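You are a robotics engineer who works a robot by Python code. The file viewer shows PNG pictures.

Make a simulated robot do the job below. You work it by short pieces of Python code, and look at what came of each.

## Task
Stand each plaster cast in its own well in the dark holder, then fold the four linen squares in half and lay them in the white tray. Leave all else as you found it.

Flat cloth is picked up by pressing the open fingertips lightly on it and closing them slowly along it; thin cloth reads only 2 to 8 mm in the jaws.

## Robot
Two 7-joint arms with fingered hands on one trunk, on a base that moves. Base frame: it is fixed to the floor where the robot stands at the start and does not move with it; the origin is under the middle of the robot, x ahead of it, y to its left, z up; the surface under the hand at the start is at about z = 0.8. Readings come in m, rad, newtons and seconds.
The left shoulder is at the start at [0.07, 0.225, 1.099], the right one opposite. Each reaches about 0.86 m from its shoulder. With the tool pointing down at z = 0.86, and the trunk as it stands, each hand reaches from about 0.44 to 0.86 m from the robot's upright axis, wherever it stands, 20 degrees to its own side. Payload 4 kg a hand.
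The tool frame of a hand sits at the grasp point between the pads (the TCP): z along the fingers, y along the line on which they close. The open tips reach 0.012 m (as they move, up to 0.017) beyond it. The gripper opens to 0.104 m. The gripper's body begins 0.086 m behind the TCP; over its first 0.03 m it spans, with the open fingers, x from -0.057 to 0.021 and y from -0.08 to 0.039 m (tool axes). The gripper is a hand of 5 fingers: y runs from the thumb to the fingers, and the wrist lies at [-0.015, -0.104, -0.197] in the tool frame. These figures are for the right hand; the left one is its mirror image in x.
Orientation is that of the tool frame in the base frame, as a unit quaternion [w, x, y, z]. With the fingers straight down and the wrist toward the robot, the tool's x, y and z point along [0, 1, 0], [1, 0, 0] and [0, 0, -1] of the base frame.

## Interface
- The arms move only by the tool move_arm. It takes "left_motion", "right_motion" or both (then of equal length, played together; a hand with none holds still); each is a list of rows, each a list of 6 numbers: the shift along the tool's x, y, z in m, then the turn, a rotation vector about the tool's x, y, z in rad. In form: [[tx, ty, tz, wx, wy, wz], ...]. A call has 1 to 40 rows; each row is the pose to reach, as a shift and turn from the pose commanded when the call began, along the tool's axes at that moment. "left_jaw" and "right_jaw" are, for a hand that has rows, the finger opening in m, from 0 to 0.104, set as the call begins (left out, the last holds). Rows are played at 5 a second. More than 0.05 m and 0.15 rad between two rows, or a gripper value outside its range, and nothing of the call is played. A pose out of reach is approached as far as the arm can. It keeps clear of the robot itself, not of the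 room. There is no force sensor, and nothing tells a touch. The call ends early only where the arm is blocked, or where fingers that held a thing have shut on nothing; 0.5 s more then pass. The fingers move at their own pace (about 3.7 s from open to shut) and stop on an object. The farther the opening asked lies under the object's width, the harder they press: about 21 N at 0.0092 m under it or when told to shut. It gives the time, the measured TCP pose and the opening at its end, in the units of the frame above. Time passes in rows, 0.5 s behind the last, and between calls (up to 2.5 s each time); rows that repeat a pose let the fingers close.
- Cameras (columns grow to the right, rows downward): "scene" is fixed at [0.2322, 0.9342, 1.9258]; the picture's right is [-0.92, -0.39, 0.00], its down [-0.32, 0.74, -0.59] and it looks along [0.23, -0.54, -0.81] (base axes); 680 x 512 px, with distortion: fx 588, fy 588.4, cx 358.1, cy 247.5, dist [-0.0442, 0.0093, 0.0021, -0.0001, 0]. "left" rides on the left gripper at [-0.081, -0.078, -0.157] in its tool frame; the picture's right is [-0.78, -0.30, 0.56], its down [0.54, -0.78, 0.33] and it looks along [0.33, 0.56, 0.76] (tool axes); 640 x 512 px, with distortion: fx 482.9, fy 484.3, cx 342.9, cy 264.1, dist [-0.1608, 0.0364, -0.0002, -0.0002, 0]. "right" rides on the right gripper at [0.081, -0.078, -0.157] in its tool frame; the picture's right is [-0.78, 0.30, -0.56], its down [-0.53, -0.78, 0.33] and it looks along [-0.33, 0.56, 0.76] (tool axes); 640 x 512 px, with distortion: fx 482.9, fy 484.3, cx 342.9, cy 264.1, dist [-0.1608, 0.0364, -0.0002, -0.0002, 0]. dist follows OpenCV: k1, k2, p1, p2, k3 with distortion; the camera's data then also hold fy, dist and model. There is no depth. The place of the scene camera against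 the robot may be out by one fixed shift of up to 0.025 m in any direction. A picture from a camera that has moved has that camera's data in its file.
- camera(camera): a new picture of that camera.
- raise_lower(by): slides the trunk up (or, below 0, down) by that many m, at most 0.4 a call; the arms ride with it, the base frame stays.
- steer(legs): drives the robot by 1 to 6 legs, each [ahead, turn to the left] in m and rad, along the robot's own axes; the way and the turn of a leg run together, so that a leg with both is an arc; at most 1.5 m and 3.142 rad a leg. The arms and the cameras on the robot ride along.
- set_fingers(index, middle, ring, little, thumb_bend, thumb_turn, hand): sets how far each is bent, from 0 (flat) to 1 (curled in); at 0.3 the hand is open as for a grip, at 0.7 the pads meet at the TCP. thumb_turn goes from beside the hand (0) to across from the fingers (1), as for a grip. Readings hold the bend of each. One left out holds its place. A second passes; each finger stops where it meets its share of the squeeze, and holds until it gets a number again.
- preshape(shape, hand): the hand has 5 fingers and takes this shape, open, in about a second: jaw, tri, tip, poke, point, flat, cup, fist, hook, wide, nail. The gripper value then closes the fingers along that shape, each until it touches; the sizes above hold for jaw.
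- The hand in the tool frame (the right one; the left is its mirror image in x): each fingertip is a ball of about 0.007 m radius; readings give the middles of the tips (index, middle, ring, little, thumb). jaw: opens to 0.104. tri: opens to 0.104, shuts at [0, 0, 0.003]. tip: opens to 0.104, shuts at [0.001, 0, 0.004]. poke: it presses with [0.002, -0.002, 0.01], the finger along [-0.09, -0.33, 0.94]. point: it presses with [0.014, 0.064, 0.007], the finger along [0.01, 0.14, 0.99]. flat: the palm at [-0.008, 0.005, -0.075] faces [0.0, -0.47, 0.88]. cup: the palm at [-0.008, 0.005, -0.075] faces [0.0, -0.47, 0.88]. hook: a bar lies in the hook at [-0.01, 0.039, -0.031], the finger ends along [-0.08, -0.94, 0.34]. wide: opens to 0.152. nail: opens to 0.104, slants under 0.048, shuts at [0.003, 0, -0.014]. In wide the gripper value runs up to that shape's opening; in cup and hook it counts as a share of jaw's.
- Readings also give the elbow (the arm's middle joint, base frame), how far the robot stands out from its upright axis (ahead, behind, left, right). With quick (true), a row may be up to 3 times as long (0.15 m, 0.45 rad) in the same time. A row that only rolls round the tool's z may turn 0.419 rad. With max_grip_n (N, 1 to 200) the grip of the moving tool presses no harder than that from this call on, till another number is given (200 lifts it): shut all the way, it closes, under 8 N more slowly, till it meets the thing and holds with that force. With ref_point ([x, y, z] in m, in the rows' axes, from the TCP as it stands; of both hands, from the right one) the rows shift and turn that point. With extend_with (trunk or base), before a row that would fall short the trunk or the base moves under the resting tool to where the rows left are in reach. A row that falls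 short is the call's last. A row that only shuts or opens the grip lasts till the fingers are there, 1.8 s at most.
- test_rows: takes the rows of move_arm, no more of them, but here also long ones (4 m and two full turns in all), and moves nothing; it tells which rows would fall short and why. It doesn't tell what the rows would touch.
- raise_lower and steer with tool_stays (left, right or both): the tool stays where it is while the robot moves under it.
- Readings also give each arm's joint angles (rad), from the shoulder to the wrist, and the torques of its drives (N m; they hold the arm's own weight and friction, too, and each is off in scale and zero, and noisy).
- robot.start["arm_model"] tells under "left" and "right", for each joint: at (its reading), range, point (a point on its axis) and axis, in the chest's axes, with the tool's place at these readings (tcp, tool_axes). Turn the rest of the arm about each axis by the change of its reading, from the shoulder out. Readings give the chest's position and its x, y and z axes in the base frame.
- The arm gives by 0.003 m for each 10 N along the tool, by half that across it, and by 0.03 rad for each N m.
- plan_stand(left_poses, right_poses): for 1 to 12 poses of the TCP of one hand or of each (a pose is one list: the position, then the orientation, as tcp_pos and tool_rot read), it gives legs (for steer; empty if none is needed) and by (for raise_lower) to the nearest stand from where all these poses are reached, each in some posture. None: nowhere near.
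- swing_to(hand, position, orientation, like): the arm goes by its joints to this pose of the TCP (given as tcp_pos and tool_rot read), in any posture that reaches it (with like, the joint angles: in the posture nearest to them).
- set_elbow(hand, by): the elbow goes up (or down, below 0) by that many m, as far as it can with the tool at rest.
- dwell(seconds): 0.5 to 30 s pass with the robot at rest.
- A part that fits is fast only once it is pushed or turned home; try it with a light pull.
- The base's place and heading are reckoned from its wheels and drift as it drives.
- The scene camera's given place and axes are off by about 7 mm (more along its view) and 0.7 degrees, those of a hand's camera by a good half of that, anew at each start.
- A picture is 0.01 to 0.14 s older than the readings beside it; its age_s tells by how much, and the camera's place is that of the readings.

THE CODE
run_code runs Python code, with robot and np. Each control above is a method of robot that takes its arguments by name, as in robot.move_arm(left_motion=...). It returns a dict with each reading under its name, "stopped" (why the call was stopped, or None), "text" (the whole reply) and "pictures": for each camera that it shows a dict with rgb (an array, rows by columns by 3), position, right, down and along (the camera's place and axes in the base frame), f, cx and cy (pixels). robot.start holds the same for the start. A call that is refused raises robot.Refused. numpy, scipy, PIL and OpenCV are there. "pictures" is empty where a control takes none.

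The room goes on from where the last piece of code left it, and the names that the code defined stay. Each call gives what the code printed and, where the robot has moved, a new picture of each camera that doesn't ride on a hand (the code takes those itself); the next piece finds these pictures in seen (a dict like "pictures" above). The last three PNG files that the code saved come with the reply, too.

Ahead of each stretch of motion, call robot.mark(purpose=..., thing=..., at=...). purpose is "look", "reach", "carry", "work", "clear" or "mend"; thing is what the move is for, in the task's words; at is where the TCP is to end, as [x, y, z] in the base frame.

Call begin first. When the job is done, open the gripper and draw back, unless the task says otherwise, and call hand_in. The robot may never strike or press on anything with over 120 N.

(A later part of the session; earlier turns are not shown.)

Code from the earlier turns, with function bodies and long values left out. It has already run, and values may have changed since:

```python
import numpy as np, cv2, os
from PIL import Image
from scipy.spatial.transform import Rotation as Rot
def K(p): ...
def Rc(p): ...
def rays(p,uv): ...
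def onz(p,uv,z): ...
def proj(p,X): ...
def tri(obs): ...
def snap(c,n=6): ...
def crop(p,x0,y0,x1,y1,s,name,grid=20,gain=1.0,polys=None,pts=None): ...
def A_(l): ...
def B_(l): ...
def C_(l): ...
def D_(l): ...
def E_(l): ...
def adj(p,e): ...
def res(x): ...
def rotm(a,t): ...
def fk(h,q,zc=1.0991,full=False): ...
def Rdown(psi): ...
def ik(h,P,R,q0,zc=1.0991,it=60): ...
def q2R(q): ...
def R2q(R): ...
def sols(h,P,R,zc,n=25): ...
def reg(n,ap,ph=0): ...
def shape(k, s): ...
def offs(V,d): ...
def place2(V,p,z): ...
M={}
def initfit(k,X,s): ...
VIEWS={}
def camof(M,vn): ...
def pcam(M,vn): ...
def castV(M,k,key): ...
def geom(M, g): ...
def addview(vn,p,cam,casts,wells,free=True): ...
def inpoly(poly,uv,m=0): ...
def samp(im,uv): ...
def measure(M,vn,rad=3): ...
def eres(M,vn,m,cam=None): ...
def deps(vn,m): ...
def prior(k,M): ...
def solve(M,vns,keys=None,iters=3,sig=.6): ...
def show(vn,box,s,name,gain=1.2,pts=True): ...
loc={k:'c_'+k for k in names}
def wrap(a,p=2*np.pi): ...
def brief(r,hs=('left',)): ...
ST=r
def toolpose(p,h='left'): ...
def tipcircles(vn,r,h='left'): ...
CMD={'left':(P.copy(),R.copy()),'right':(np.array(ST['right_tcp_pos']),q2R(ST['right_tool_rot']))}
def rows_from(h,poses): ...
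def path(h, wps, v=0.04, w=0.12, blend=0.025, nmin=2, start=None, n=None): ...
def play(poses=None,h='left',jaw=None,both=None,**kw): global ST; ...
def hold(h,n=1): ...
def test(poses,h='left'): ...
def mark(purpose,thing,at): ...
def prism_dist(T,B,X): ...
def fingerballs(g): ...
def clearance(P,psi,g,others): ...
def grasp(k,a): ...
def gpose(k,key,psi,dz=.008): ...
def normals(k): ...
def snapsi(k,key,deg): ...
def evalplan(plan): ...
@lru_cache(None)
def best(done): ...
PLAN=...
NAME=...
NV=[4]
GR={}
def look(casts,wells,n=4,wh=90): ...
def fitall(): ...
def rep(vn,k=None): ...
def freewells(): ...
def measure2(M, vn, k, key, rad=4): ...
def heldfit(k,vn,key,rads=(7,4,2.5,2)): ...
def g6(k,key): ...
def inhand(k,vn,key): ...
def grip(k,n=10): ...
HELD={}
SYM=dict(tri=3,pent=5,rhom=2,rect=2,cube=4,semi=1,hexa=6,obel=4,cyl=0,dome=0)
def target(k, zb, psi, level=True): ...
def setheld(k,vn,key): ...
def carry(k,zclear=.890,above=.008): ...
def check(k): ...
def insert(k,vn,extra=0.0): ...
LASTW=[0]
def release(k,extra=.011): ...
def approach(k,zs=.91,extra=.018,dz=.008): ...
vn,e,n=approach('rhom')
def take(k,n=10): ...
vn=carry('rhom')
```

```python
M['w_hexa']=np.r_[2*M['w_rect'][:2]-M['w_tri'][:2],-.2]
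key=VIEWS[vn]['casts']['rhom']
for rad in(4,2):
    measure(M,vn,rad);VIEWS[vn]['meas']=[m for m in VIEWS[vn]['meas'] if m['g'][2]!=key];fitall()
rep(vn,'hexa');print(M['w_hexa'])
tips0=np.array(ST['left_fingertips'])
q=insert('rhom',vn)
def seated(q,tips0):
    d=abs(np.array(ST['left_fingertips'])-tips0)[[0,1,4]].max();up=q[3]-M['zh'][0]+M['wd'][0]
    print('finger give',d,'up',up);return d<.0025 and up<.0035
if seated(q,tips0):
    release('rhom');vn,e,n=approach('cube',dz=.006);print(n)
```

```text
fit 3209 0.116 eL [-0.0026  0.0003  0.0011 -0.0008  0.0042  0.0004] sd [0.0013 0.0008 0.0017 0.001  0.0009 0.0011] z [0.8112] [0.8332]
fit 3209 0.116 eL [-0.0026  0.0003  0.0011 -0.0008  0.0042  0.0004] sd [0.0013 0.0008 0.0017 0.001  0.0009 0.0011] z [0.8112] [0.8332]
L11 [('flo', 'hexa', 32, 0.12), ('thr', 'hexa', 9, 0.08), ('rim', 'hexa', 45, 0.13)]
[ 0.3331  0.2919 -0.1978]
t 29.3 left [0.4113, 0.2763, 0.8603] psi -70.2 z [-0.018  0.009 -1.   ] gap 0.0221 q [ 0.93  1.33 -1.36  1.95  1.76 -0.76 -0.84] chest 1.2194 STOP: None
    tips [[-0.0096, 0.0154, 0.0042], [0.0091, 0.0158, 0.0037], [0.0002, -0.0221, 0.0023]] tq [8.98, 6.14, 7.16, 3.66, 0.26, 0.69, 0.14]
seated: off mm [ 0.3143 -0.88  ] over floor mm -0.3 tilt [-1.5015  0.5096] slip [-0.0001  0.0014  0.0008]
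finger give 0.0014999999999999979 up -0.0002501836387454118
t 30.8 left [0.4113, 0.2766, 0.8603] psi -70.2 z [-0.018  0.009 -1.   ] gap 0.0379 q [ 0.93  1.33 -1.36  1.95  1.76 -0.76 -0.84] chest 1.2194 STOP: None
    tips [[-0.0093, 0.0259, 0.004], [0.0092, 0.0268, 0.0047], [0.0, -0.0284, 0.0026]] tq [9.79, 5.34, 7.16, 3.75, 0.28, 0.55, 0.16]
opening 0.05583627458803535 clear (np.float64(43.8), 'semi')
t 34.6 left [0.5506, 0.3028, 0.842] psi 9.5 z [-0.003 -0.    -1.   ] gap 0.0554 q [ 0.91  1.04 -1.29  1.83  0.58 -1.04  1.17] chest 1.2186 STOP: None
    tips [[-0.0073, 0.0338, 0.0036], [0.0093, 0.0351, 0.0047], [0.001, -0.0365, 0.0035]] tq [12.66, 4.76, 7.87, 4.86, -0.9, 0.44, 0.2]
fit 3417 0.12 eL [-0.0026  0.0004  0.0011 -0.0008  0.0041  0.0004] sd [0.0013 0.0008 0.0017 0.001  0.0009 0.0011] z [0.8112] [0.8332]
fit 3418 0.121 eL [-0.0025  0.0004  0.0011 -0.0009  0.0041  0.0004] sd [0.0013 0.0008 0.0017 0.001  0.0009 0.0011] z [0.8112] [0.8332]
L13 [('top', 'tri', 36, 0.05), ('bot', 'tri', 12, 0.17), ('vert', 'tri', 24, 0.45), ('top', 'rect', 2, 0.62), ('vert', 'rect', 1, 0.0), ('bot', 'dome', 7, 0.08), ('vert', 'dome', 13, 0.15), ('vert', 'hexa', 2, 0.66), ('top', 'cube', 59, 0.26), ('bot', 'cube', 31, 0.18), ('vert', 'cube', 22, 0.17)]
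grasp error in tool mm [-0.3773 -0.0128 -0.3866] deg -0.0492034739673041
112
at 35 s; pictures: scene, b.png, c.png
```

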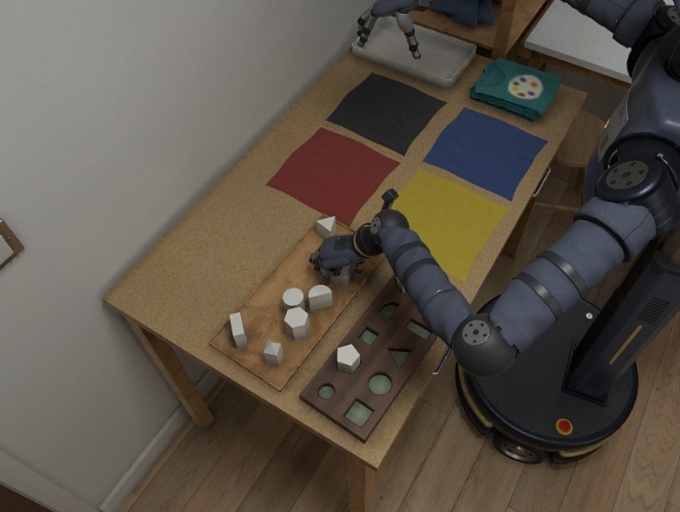

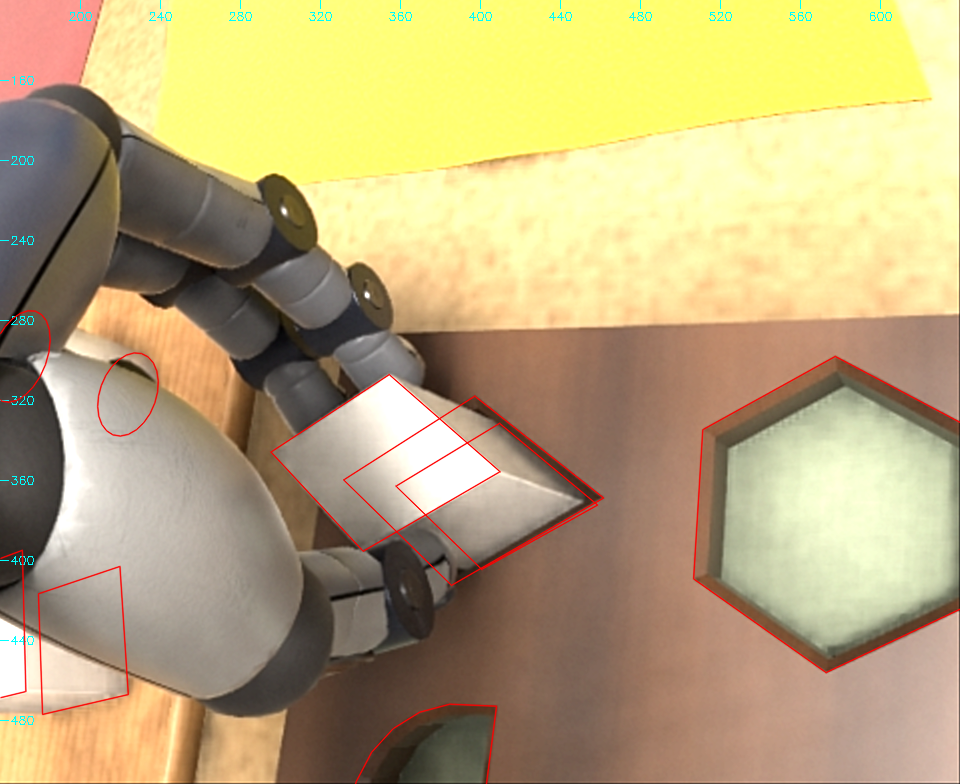

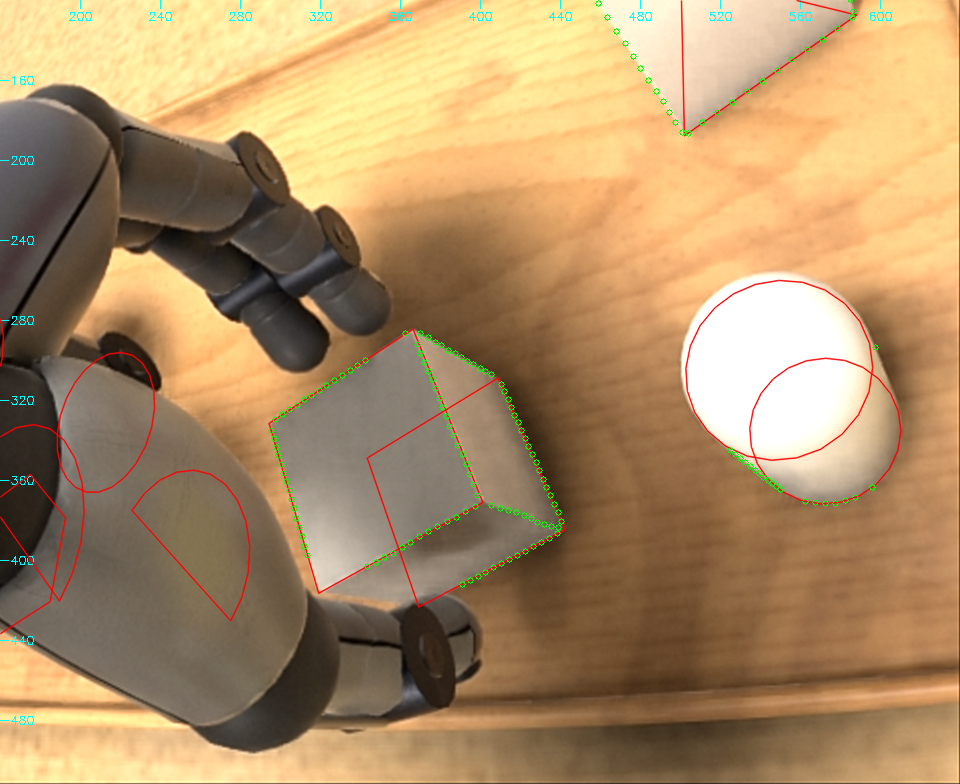

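```python
take('cube');vn=carry('cube')
```

```text
t 36.3 left [0.5505, 0.3027, 0.8423] psi 9.5 z [-0.003 -0.    -1.   ] gap 0.033 q [ 0.91  1.04 -1.29  1.83  0.58 -1.04  1.17] chest 1.2186 STOP: None
    tips [[-0.0089, 0.0224, 0.0038], [0.0074, 0.0243, 0.0045], [0.0002, -0.0249, 0.0029]] tq [13.01, 4.59, 7.96, 4.91, -0.73, 0.49, 0.16]
L14 [('top', 'cube', 35, 0.13), ('bot', 'cube', 27, 0.14), ('vert', 'cube', 21, 0.34)]
held [0.5497 0.3027 1.7026 0.8115 0.0103 0.0073] from [0.5506 0.3024 1.7356] in hand [ 0.0001 -0.0007  0.0307]
t 39.8 left [0.3906, 0.5748, 0.8717] psi -9.3 z [ 0.     0.006 -1.   ] gap 0.033 q [ 0.98  1.75 -1.58  1.65  2.1  -0.39 -0.66] chest 1.2196 STOP: None
    tips [[-0.0089, 0.0224, 0.0038], [0.0074, 0.0243, 0.0045], [0.0002, -0.0249, 0.0029]] tq [4.57, 7.97, 7.95, 1.4, 0.0, 0.79, 0.16]
fit 3873 0.134 eL [-0.0027  0.0005  0.001  -0.0009  0.0048  0.0007] sd [0.0013 0.0008 0.0017 0.0009 0.0008 0.0009] z [0.8111] [0.8331]
fit 3877 0.13 eL [-0.0027  0.0005  0.001  -0.0009  0.0049  0.0007] sd [0.0013 0.0008 0.0017 0.0009 0.0008 0.0009] z [0.811] [0.8331]
L15 [('bot', 'cyl', 1, 0.5), ('top', 'rect', 16, 0.03), ('bot', 'rect', 9, 0.15), ('vert', 'rect', 11, 0.44), ('top', 'hexa', 9, 0.2), ('bot', 'hexa', 21, 0.24), ('vert', 'hexa', 12, 0.37), ('bot', 'obel', 12, 0.17), ('vert', 'obel', 24, 0.18), ('top', 'pent', 60, 0.14), ('vert', 'pent', 16, 0.2), ('flo', 'cyl', 17, 0.33), ('thr', 'cyl', 38, 0.19), ('rim', 'cyl', 107, 0.22), ('flo', 'dome', 13, 0.12), ('thr', 'dome', 10, 0.13), ('rim', 'dome', 15, 0.14), ('rim', 'cube', 2, 0.07), ('flo', 'obel', 19, 0.05), ('thr', 'obel', 18, 0.13), ('rim', 'obel', 29, 0.06)]
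L15 [('rim', 'cube', 2, 0.07), ('top', 'cube', 36, 0.11), ('bot', 'cube', 27, 0.07), ('vert', 'cube', 21, 0.21)]
cast [0.3894 0.5747 1.3861 0.841  0.006  0.0087] sd [0.0003 0.0002 0.0041 0.0004 0.0037 0.0057] well [ 0.3903  0.5743 -0.1977] d [-0.0001 -0.0002 -0.0003 -0.0003  0.0014  0.0001]
in hand [-0.0005 -0.0009  0.0307] was [ 0.0001 -0.0007  0.0307] turn [ 0.0051 -0.0118 -0.0116]
error mm [-0.8419  0.3932] deg 0.7489024575711236 tilt [0.3453 0.4987] above 0.007827778859920032
at 40 s; pictures: scene, b.png, a.png
```

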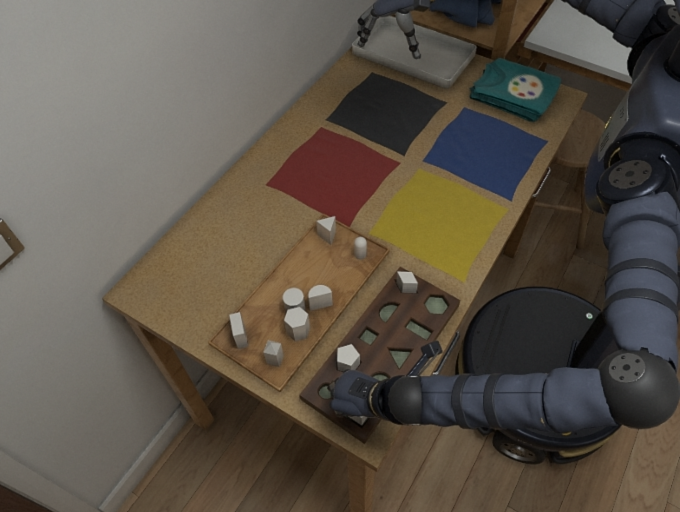

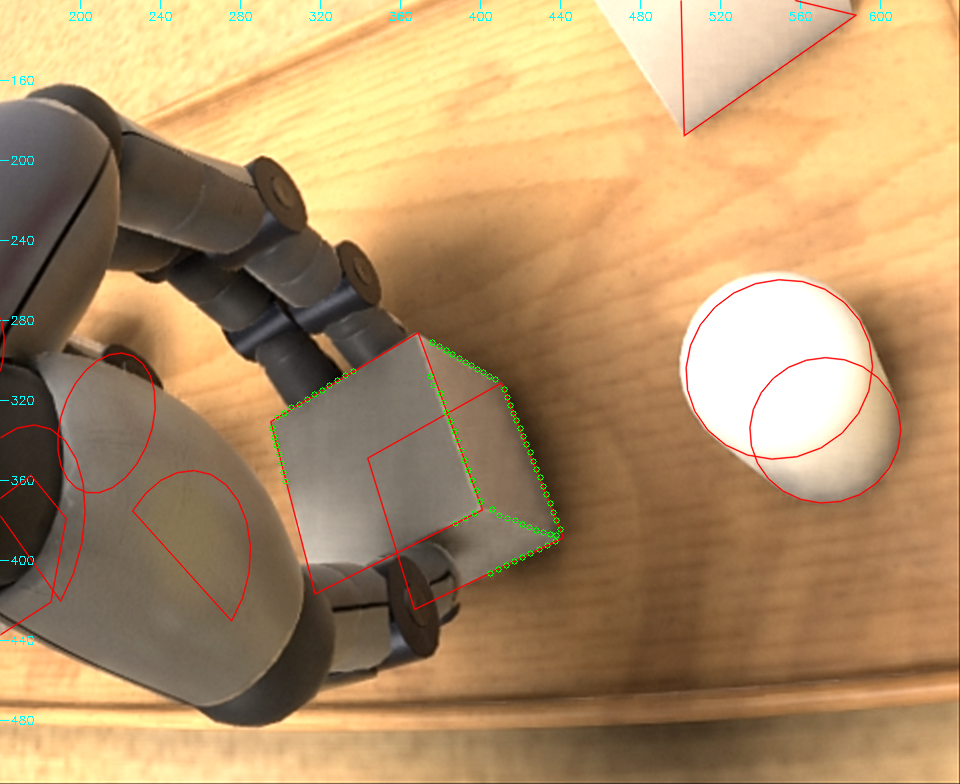

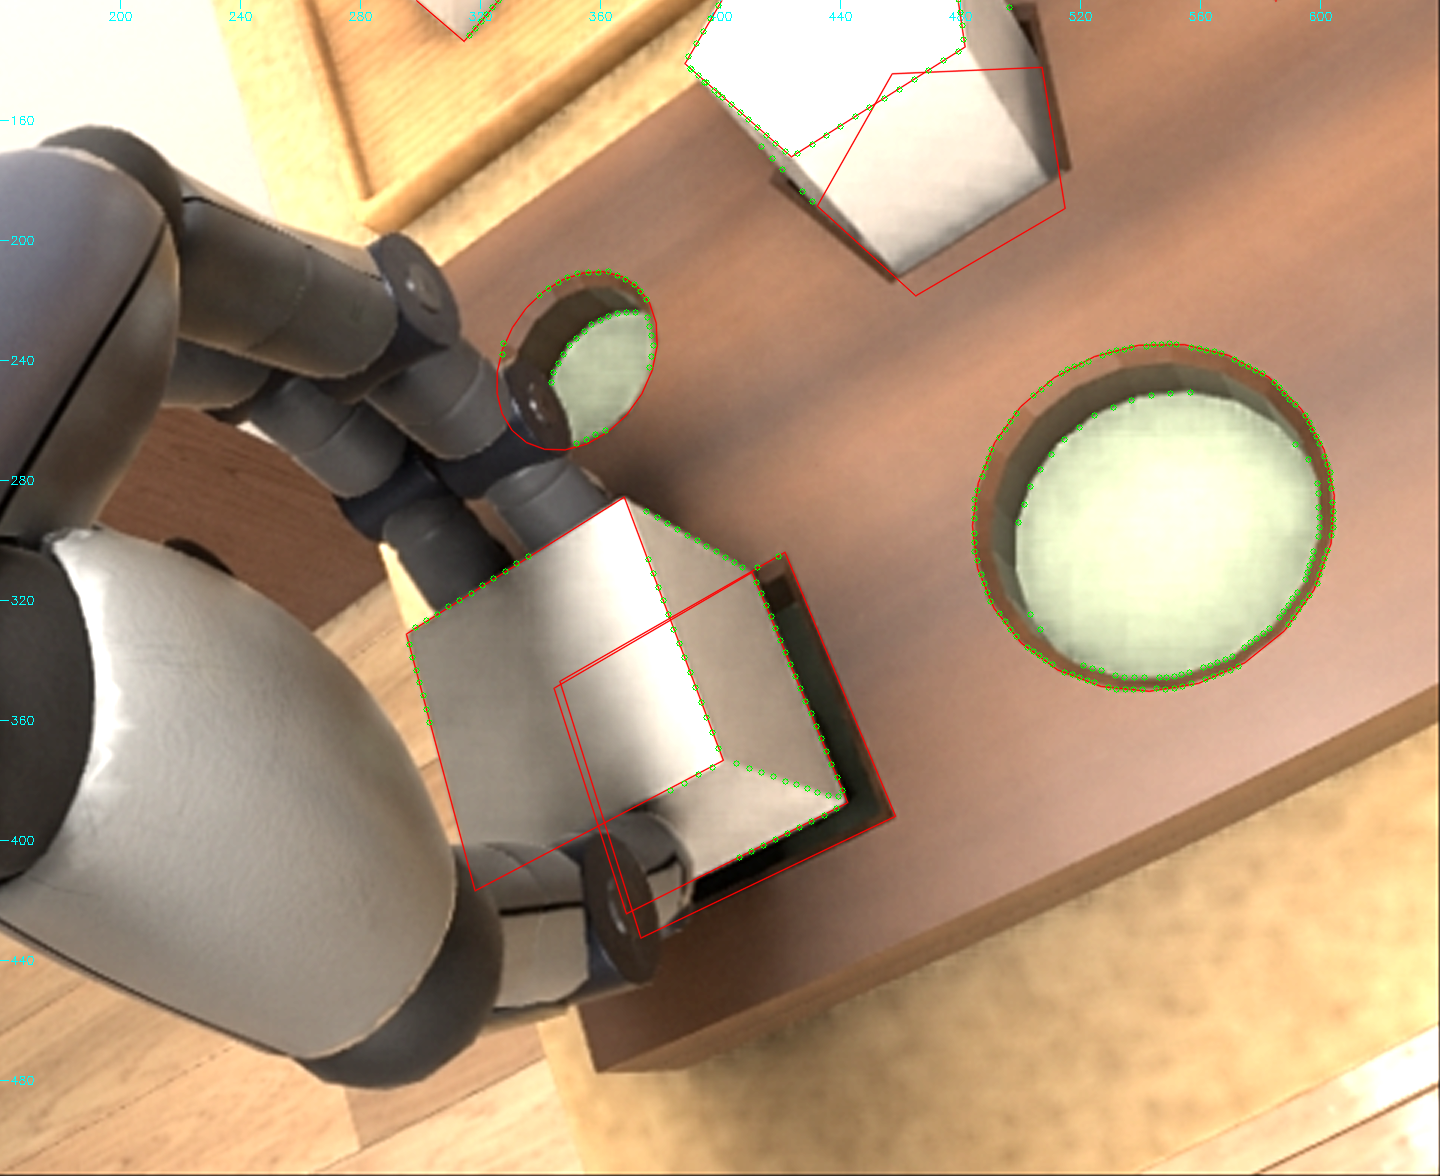

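```python
def seat_next(k,vn,k2=None,**kw):
    tips0=np.array(ST['left_fingertips']);q=insert(k,vn)
    if not seated(q,tips0):raise RuntimeError('not seated')
    release(k)
    if k2:return approach(k2,**kw)
vn,e,n=seat_next('cube',vn,'dome',dz=.005);print(n)
```

```text
t 41.3 left [0.3921, 0.5737, 0.8504] psi -9.8 z [ 0.     0.006 -1.   ] gap 0.0328 q [ 0.99  1.71 -1.64  1.61  2.16 -0.35 -0.74] chest 1.2196 STOP: None
    tips [[-0.0089, 0.0224, 0.0038], [0.0092, 0.0231, 0.0043], [0.0002, -0.0249, 0.0029]] tq [4.7, 7.28, 7.87, 1.75, 0.04, 0.59, 0.22]
seated: off mm [-1.249  -1.2429] over floor mm 3.7 tilt [0.3274 0.1757] slip [-0.0008 -0.0017 -0.0032]
finger give 0.0017999999999999995 up 0.003664002839066772
Traceback (most recent call last):
  File "code27", line 7, in <module>
    vn,e,n=seat_next('cube',vn,'dome',dz=.005);print(n)
           ~~~~~~~~~^^^^^^^^^^^^^^^^^^^^^^^^^^
  File "code27", line 4, in seat_next
    if not seated(q,tips0):raise RuntimeError('not seated')
                           ^^^^^^^^^^^^^^^^^^^^^^^^^^^^^^^^
RuntimeError: not seated
at 41 s; pictures: scene, b.png
```

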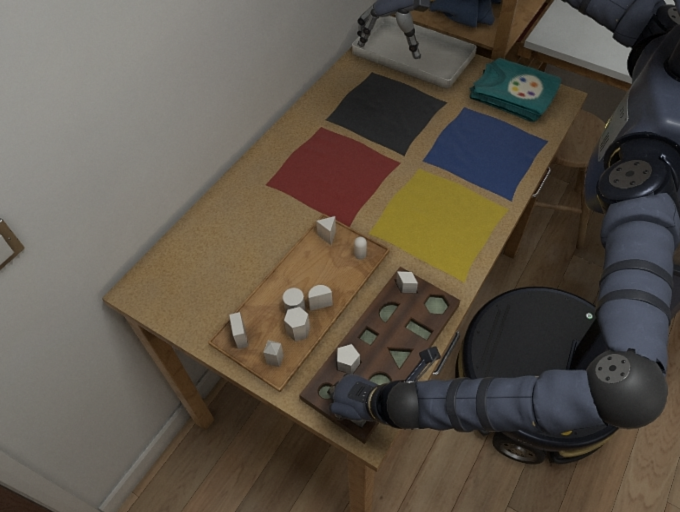

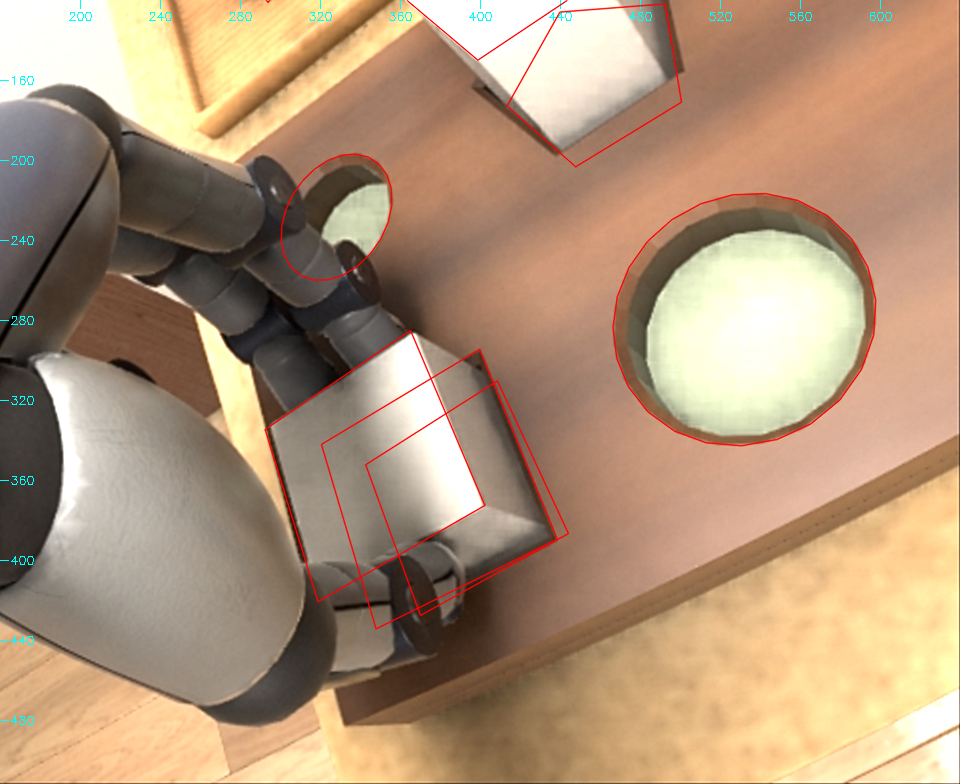

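```python
def topshift(k,v1,key1,key2,P2):
    a=castV(M,k,key1)[0].mean(0);b=castV(M,k,key2)[0].mean(0)
    return proj(adj(P2,M['eL']),b)[0]-proj(adj(VIEWS[v1]['p'],M['eL']),a)[0]
def seat_next(k,vn,k2=None,**kw):
    tips0=np.array(ST['left_fingertips']);key1=VIEWS[vn]['casts'][k];q=insert(k,vn);key2='g_%s%d'%(k,NV[0])
    sh=topshift(k,vn,key1,key2,robot.camera(camera='left')['pictures']['left']);d=abs(np.array(ST['left_fingertips'])-tips0)[[0,1,4]].max()
    print('top shift px',sh,'finger give',d)
    if np.linalg.norm(sh)>3 or d>.003:raise RuntimeError('not seated')
    release(k)
    if k2:return approach(k2,**kw)
print(topshift('cube',vn,VIEWS[vn]['casts']['cube'],'g_cube%d'%NV[0],robot.camera(camera='left')['pictures']['left']))
release('cube');vn,e,n=approach('dome',dz=.005);print(n)
```

```text
[-1.437   1.8763]
t 42.8 left [0.3924, 0.5735, 0.8502] psi -9.8 z [ 0.     0.006 -1.   ] gap 0.0479 q [ 0.99  1.71 -1.64  1.61  2.16 -0.35 -0.74] chest 1.2196 STOP: None
    tips [[-0.0094, 0.0307, 0.0048], [0.0092, 0.0322, 0.004], [0.0002, -0.032, 0.0032]] tq [5.17, 7.88, 6.99, 1.8, 0.02, 0.66, 0.14]
opening 0.04883627458803534 clear (np.float64(16.3), 'tri')
t 46.4 left [0.5358, 0.2257, 0.8497] psi -15.0 z [ 0.  0. -1.] gap 0.0479 q [ 0.93  0.99 -1.32  1.88  0.7  -0.91  0.81] chest 1.2191 STOP: None
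    tips [[-0.0094, 0.0307, 0.0048], [0.0092, 0.0322, 0.004], [0.0002, -0.032, 0.0032]] tq [12.82, 4.01, 7.91, 4.73, -0.64, 0.66, 0.17]
fit 3963 0.13 eL [-0.0027  0.0005  0.001  -0.0009  0.0048  0.0006] sd [0.0013 0.0008 0.0017 0.0008 0.0008 0.0009] z [0.811] [0.8331]
fit 3964 0.129 eL [-0.0027  0.0005  0.001  -0.0009  0.0048  0.0006] sd [0.0013 0.0008 0.0017 0.0008 0.0008 0.0009] z [0.811] [0.8331]
L17 [('top', 'tri', 20, 0.04), ('bot', 'tri', 3, 0.13), ('vert', 'tri', 12, 0.64), ('bot', 'semi', 2, 0.11), ('vert', 'semi', 2, 0.25), ('bot', 'dome', 21, 0.06), ('vert', 'dome', 27, 0.14)]
grasp error in tool mm [ 0.3515  0.0461 -0.4013] deg 0.04099514245286869
48
at 46 s; pictures: scene, c.png
```

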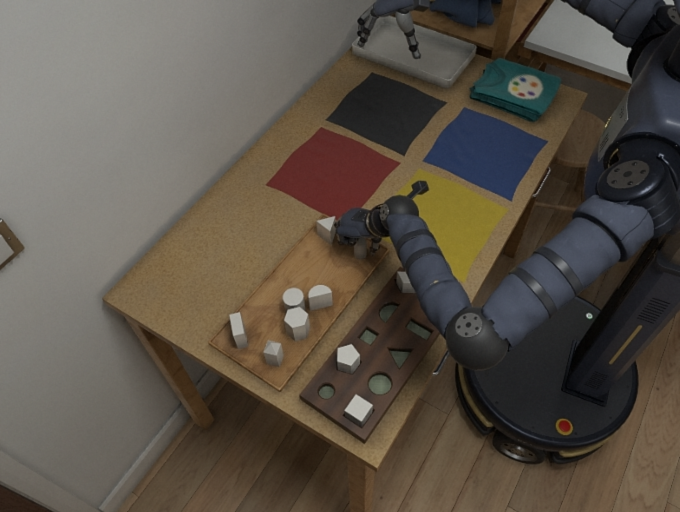

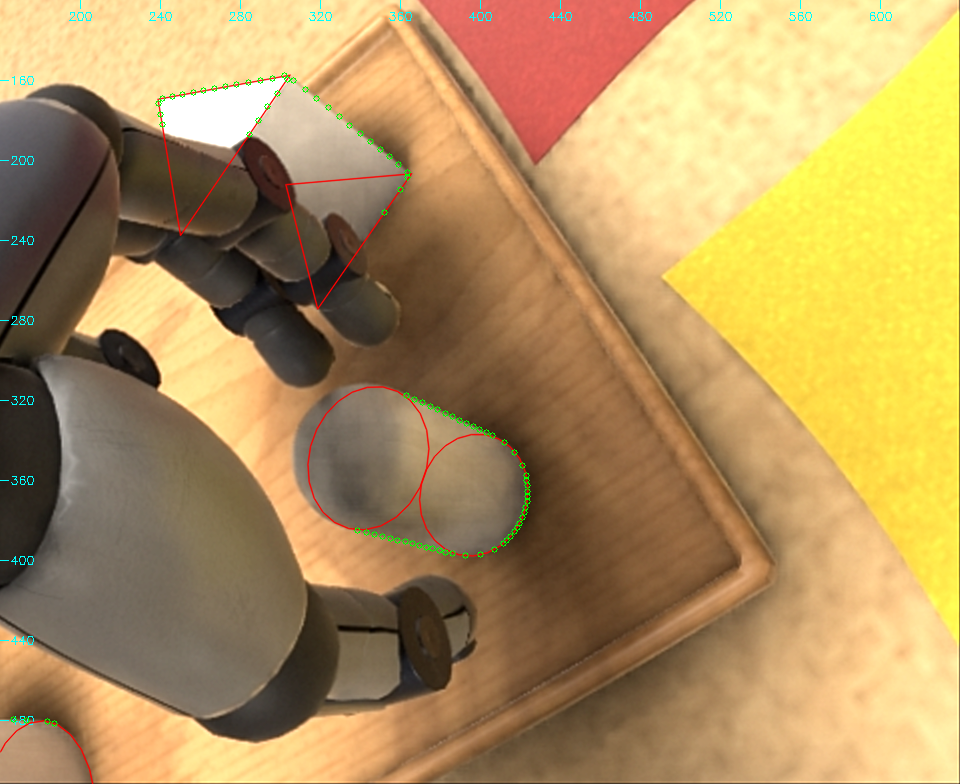

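```python
ZP={};_prior=prior
def prior(k,M):
    if k[0]=='g':
        z=ZP.setdefault(k,M[k][3]);t=.015 if k[2:6] in('dome','obel') else .05
        return np.r_[M[k][:3],z,0,0],np.r_[.01,.01,.002 if k[2:5] in('dom','cyl') else .1,.0004,t,t]
    return _prior(k,M)
take('dome');vn=carry('dome')
```

```text
t 48.3 left [0.5358, 0.2261, 0.8499] psi -15.0 z [ 0.  0. -1.] gap 0.0204 q [ 0.93  0.99 -1.32  1.88  0.7  -0.91  0.81] chest 1.2191 STOP: None
    tips [[-0.0091, 0.0185, 0.0039], [0.0087, 0.0173, 0.0037], [0.0003, -0.0172, 0.0036]] tq [13.33, 3.56, 7.86, 5.01, -0.59, 0.61, 0.08]
L18 [('bot', 'dome', 20, 0.1), ('vert', 'dome', 10, 0.09)]
held [0.5369 0.2258 0.0001 0.811  0.0053 0.0027] from [0.5367 0.2258 0.0001] in hand [-0.0001  0.0013  0.0388]
t 52.0 left [0.4636, 0.5606, 0.8799] psi -29.8 z [-0.003  0.001 -1.   ] gap 0.0202 q [ 0.82  1.51 -1.22  1.34  2.22 -0.75 -1.06] chest 1.2191 STOP: None
    tips [[-0.0083, 0.0172, 0.0038], [0.009, 0.0168, 0.0039], [0.0004, -0.018, 0.0025]] tq [9.05, 10.69, 7.9, 2.06, 0.23, 0.54, 0.23]
fit 4469 0.137 eL [-0.0028  0.0005  0.001  -0.0007  0.0052  0.0005] sd [0.0013 0.0008 0.0017 0.0008 0.0007 0.0008] z [0.8109] [0.8331]
fit 4477 0.137 eL [-0.0028  0.0006  0.001  -0.0007  0.0052  0.0005] sd [0.0013 0.0008 0.0017 0.0008 0.0007 0.0008] z [0.8109] [0.8331]
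L19 [('top', 'cyl', 42, 0.19), ('bot', 'cyl', 11, 0.31), ('vert', 'cyl', 13, 1.12), ('top', 'rect', 29, 0.06), ('bot', 'rect', 8, 0.11), ('vert', 'rect', 12, 0.47), ('top', 'semi', 10, 0.11), ('bot', 'semi', 12, 0.23), ('vert', 'semi', 19, 0.63), ('top', 'hexa', 64, 0.1), ('bot', 'hexa', 24, 0.27), ('vert', 'hexa', 18, 0.4), ('bot', 'obel', 4, 0.53), ('vert', 'obel', 12, 0.22), ('top', 'pent', 60, 0.08), ('vert', 'pent', 11, 0.16), ('top', 'cube', 26, 0.05), ('vert', 'cube', 3, 0.43), ('flo', 'cyl', 27, 0.34), ('thr', 'cyl', 2, 0.41), ('rim', 'cyl', 38, 0.22), ('flo', 'dome', 1, 0.26), ('thr', 'dome', 5, 0.25), ('rim', 'dome', 14, 0.27), ('flo', 'obel', 16, 0.15), ('thr', 'obel', 14, 0.22), ('rim', 'obel', 18, 0.22)]
L19 [('flo', 'dome', 1, 0.26), ('thr', 'dome', 5, 0.25), ('rim', 'dome', 14, 0.27), ('bot', 'dome', 19, 0.14), ('vert', 'dome', 10, 0.16)]
cast [ 0.4638  0.5607 -0.2585  0.841   0.0124  0.002 ] sd [0.0002 0.0002 0.002  0.0004 0.0098 0.0149] well [0.4645 0.5594 0.    ] d [-0.     -0.0001 -0.      0.0001  0.001  -0.0004]
in hand [0.0001 0.0006 0.0387] was [-0.0001  0.0013  0.0388] turn [-0.0002  0.0055 -0.0001]
error mm [-0.7313  1.3206] deg 0 tilt [0.7089 0.1124] above 0.007941353568091225
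at 52 s; pictures: scene, b.png, a.png
```

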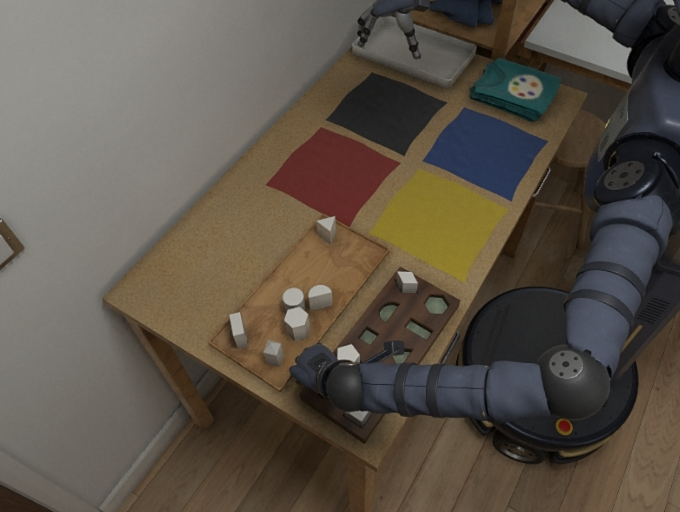

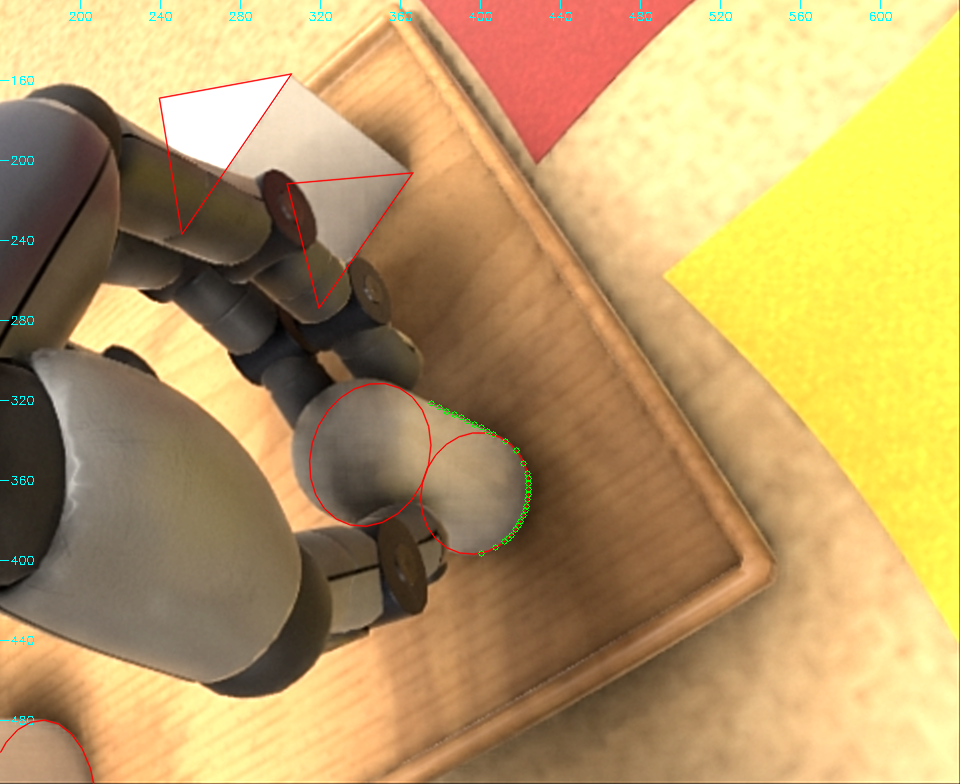

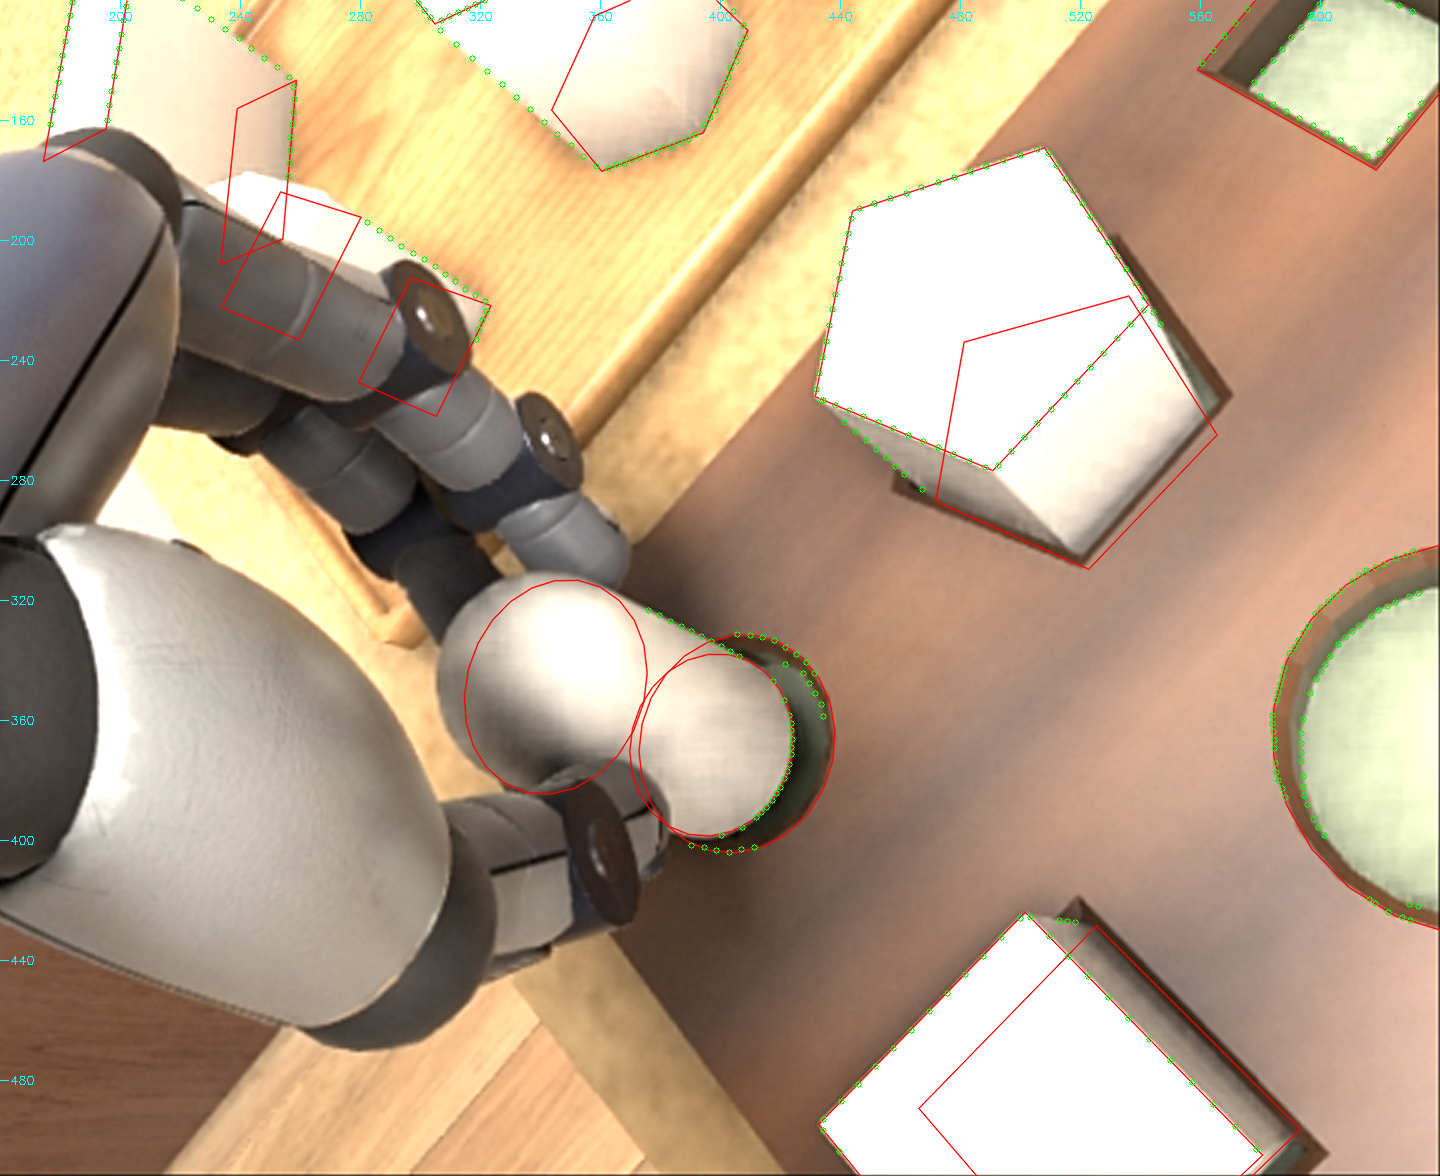

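```python
q=insert('dome',vn)
p=snap('left',3)
a=crop(VIEWS[vn]['p'],280,280,460,430,4,'c.png',gain=1.6);b=crop(p,280,280,460,430,4,'c.png',gain=1.6);Image.fromarray(np.hstack([a,b])).save('c.png')
```

```text
t 53.5 left [0.4644, 0.559, 0.8581] psi -29.8 z [-0.003  0.001 -1.   ] gap 0.0196 q [ 0.79  1.48 -1.23  1.31  2.26 -0.71 -1.11] chest 1.2192 STOP: None
    tips [[-0.0083, 0.0172, 0.0038], [0.0094, 0.0167, 0.0028], [0.0004, -0.018, 0.0025]] tq [8.71, 10.22, 7.5, 1.73, 0.21, 0.28, 0.19]
seated: off mm [ 0.1815 -0.5217] over floor mm 0.3 tilt [0.1845 0.0265] slip [-0.0003  0.0002 -0.    ]
at 54 s; pictures: scene, b.png, c.png
```

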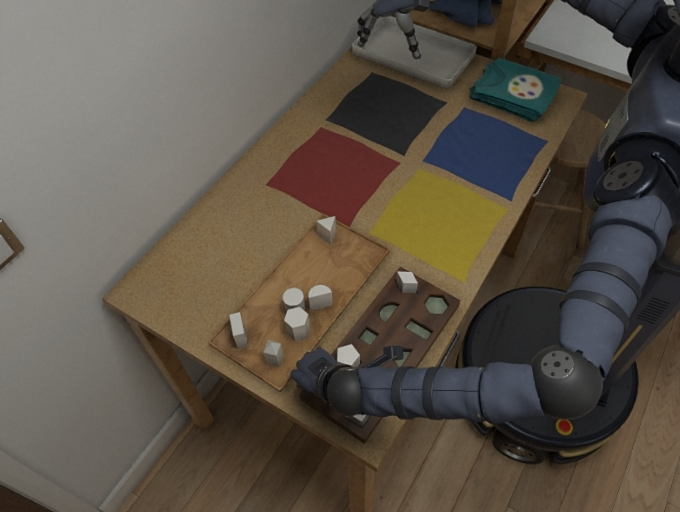

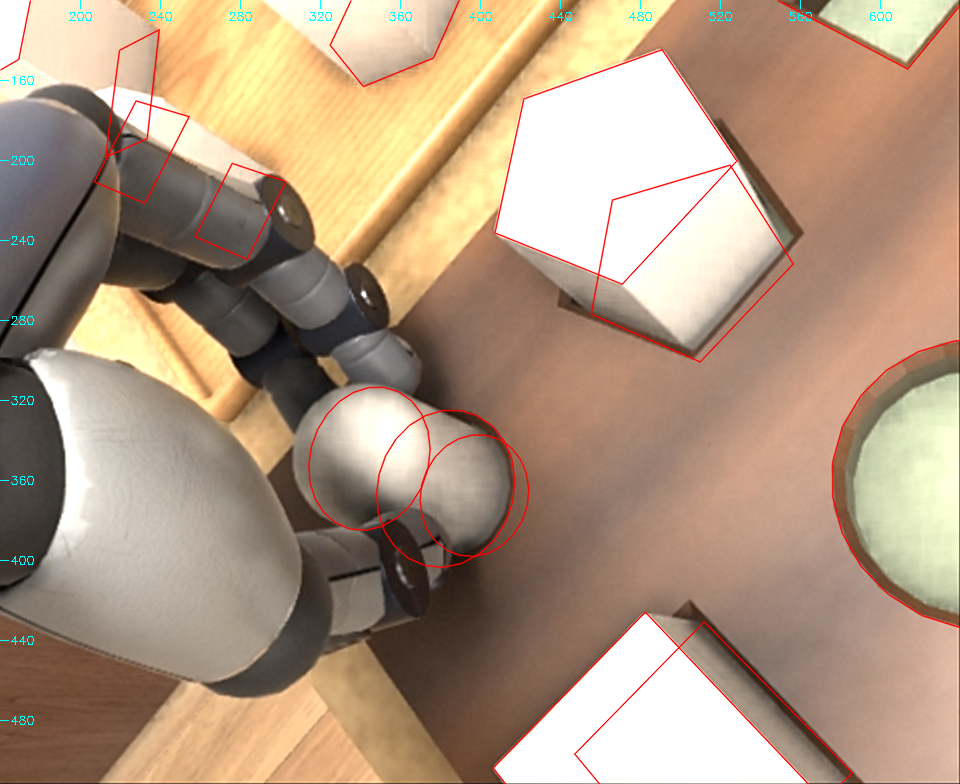

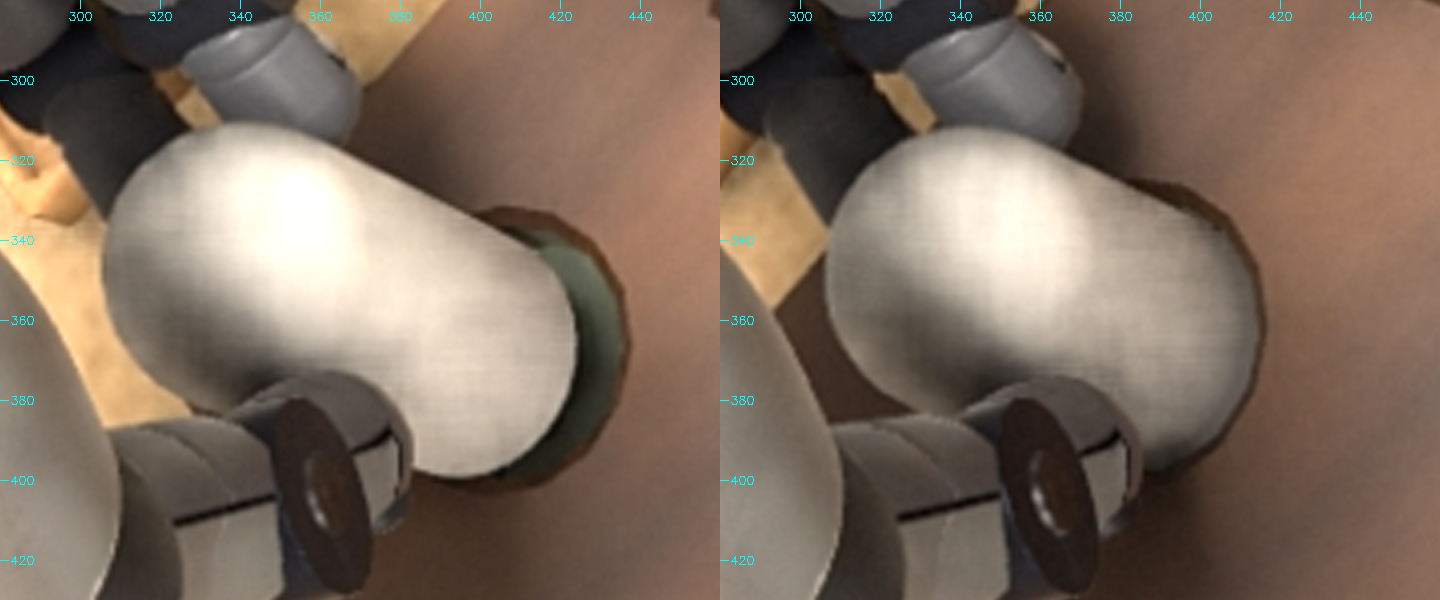

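```python
def go_on(k,e,n):
    if n<35 or np.hypot(e[0],e[1])>.0022:raise RuntimeError('look first')
    take(k);return carry(k)
release('dome');vn,e,n=approach('semi');print(n)
vn=go_on('semi',e,n)
```

```text
t 55.0 left [0.4645, 0.5588, 0.8579] psi -29.8 z [-0.004  0.002 -1.   ] gap 0.0357 q [ 0.79  1.48 -1.23  1.31  2.26 -0.71 -1.11] chest 1.2191 STOP: None
    tips [[-0.0088, 0.0261, 0.0043], [0.0093, 0.0252, 0.0039], [0.0006, -0.0258, 0.0029]] tq [8.92, 10.56, 7.79, 1.83, 0.28, 0.38, 0.15]
opening 0.04279835113025951 clear (np.float64(26.5), 'cyl')
t 57.7 left [0.5657, 0.3779, 0.857] psi -50.4 z [ 0.003 -0.001 -1.   ] gap 0.0411 q [ 1.04  1.11 -1.31  1.33  1.92 -0.84 -0.93] chest 1.2184 STOP: None
    tips [[-0.0088, 0.0288, 0.0039], [0.009, 0.029, 0.0035], [0.0002, -0.0294, 0.0031]] tq [13.76, 5.96, 8.24, 3.1, 0.19, 0.65, 0.16]
fit 4637 0.139 eL [-0.0028  0.0006  0.001  -0.0006  0.0052  0.0007] sd [0.0013 0.0008 0.0017 0.0007 0.0007 0.0008] z [0.811] [0.8331]
fit 4635 0.139 eL [-0.0028  0.0006  0.001  -0.0006  0.0052  0.0007] sd [0.0013 0.0008 0.0017 0.0007 0.0007 0.0008] z [0.811] [0.8331]
L21 [('top', 'tri', 28, 0.05), ('bot', 'tri', 16, 0.18), ('vert', 'tri', 13, 0.19), ('vert', 'cyl', 1, 1.65), ('vert', 'rect', 1, 0.38), ('top', 'hexa', 13, 0.25), ('top', 'semi', 39, 0.19), ('bot', 'semi', 18, 0.08), ('vert', 'semi', 29, 0.33)]
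grasp error in tool mm [-0.0641  0.414  -0.1704] deg 0.3261405370264257
86
t 59.4 left [0.5657, 0.3782, 0.8569] psi -50.4 z [ 0.003 -0.001 -1.   ] gap 0.0192 q [ 1.04  1.11 -1.31  1.33  1.92 -0.84 -0.93] chest 1.2184 STOP: None
    tips [[-0.0087, 0.0175, 0.0042], [0.0088, 0.0177, 0.0028], [-0.0001, -0.0172, 0.0026]] tq [14.47, 4.93, 8.3, 3.47, 0.4, 0.55, 0.2]
L22 [('top', 'semi', 19, 0.35), ('bot', 'semi', 18, 0.2), ('vert', 'semi', 29, 0.19)]
held [0.5666 0.378  2.2331 0.8111 0.0139 0.0035] from [0.5659 0.3779 2.2661] in hand [0.0003 0.001  0.0458]
t 62.5 left [0.4219, 0.3469, 0.887] psi -10.0 z [-0.003  0.003 -1.   ] gap 0.019 q [ 0.93  1.54 -1.42  2.21  0.74 -0.7   0.86] chest 1.2184 STOP: None
    tips [[-0.0087, 0.0175, 0.0042], [0.0091, 0.0179, 0.0041], [-0.0001, -0.0172, 0.0026]] tq [8.18, 6.28, 7.5, 4.31, -0.45, 0.51, 0.1]
fit 4846 0.137 eL [-0.0028  0.0006  0.0011 -0.0007  0.0054  0.0006] sd [0.0013 0.0008 0.0017 0.0007 0.0007 0.0008] z [0.8109] [0.8331]
fit 4848 0.137 eL [-0.0028  0.0005  0.0011 -0.0007  0.0054  0.0006] sd [0.0013 0.0008 0.0017 0.0007 0.0007 0.0008] z [0.8109] [0.8331]
L23 [('bot', 'tri', 12, 0.13), ('vert', 'tri', 14, 0.11), ('bot', 'hexa', 1, 0.16), ('vert', 'hexa', 3, 0.58), ('top', 'pent', 47, 0.1), ('vert', 'pent', 2, 0.97), ('top', 'rhom', 47, 0.07), ('vert', 'rhom', 12, 0.14), ('vert', 'dome', 1, 0.0), ('flo', 'rect', 1, 0.48), ('thr', 'rect', 3, 0.05), ('rim', 'rect', 3, 0.24), ('flo', 'semi', 1, 0.19), ('thr', 'semi', 1, 0.0), ('rim', 'semi', 18, 0.16), ('flo', 'hexa', 18, 0.07), ('rim', 'hexa', 23, 0.06), ('thr', 'obel', 5, 0.26), ('rim', 'obel', 1, 0.47)]
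L23 [('flo', 'semi', 1, 0.19), ('thr', 'semi', 1, 0.0), ('rim', 'semi', 18, 0.16), ('top', 'semi', 18, 0.31), ('bot', 'semi', 18, 0.17), ('vert', 'semi', 31, 0.27)]
cast [0.4225 0.3469 2.923  0.8411 0.0143 0.0175] sd [0.0002 0.0002 0.0077 0.0004 0.0043 0.0044] well [0.4236 0.3472 2.9428] d [ 0.0001  0.0001  0.     -0.0001  0.0006  0.0002]
in hand [-0.0001  0.0007  0.0458] was [0.0003 0.001  0.0458] turn [0.0014 0.0037 0.0157]
error mm [-1.1727 -0.28  ] deg -1.1333052762426197 tilt [0.8177 1.005 ] above 0.008031500635769961
at 62 s; pictures: scene, c.png, b.png, a.png
```

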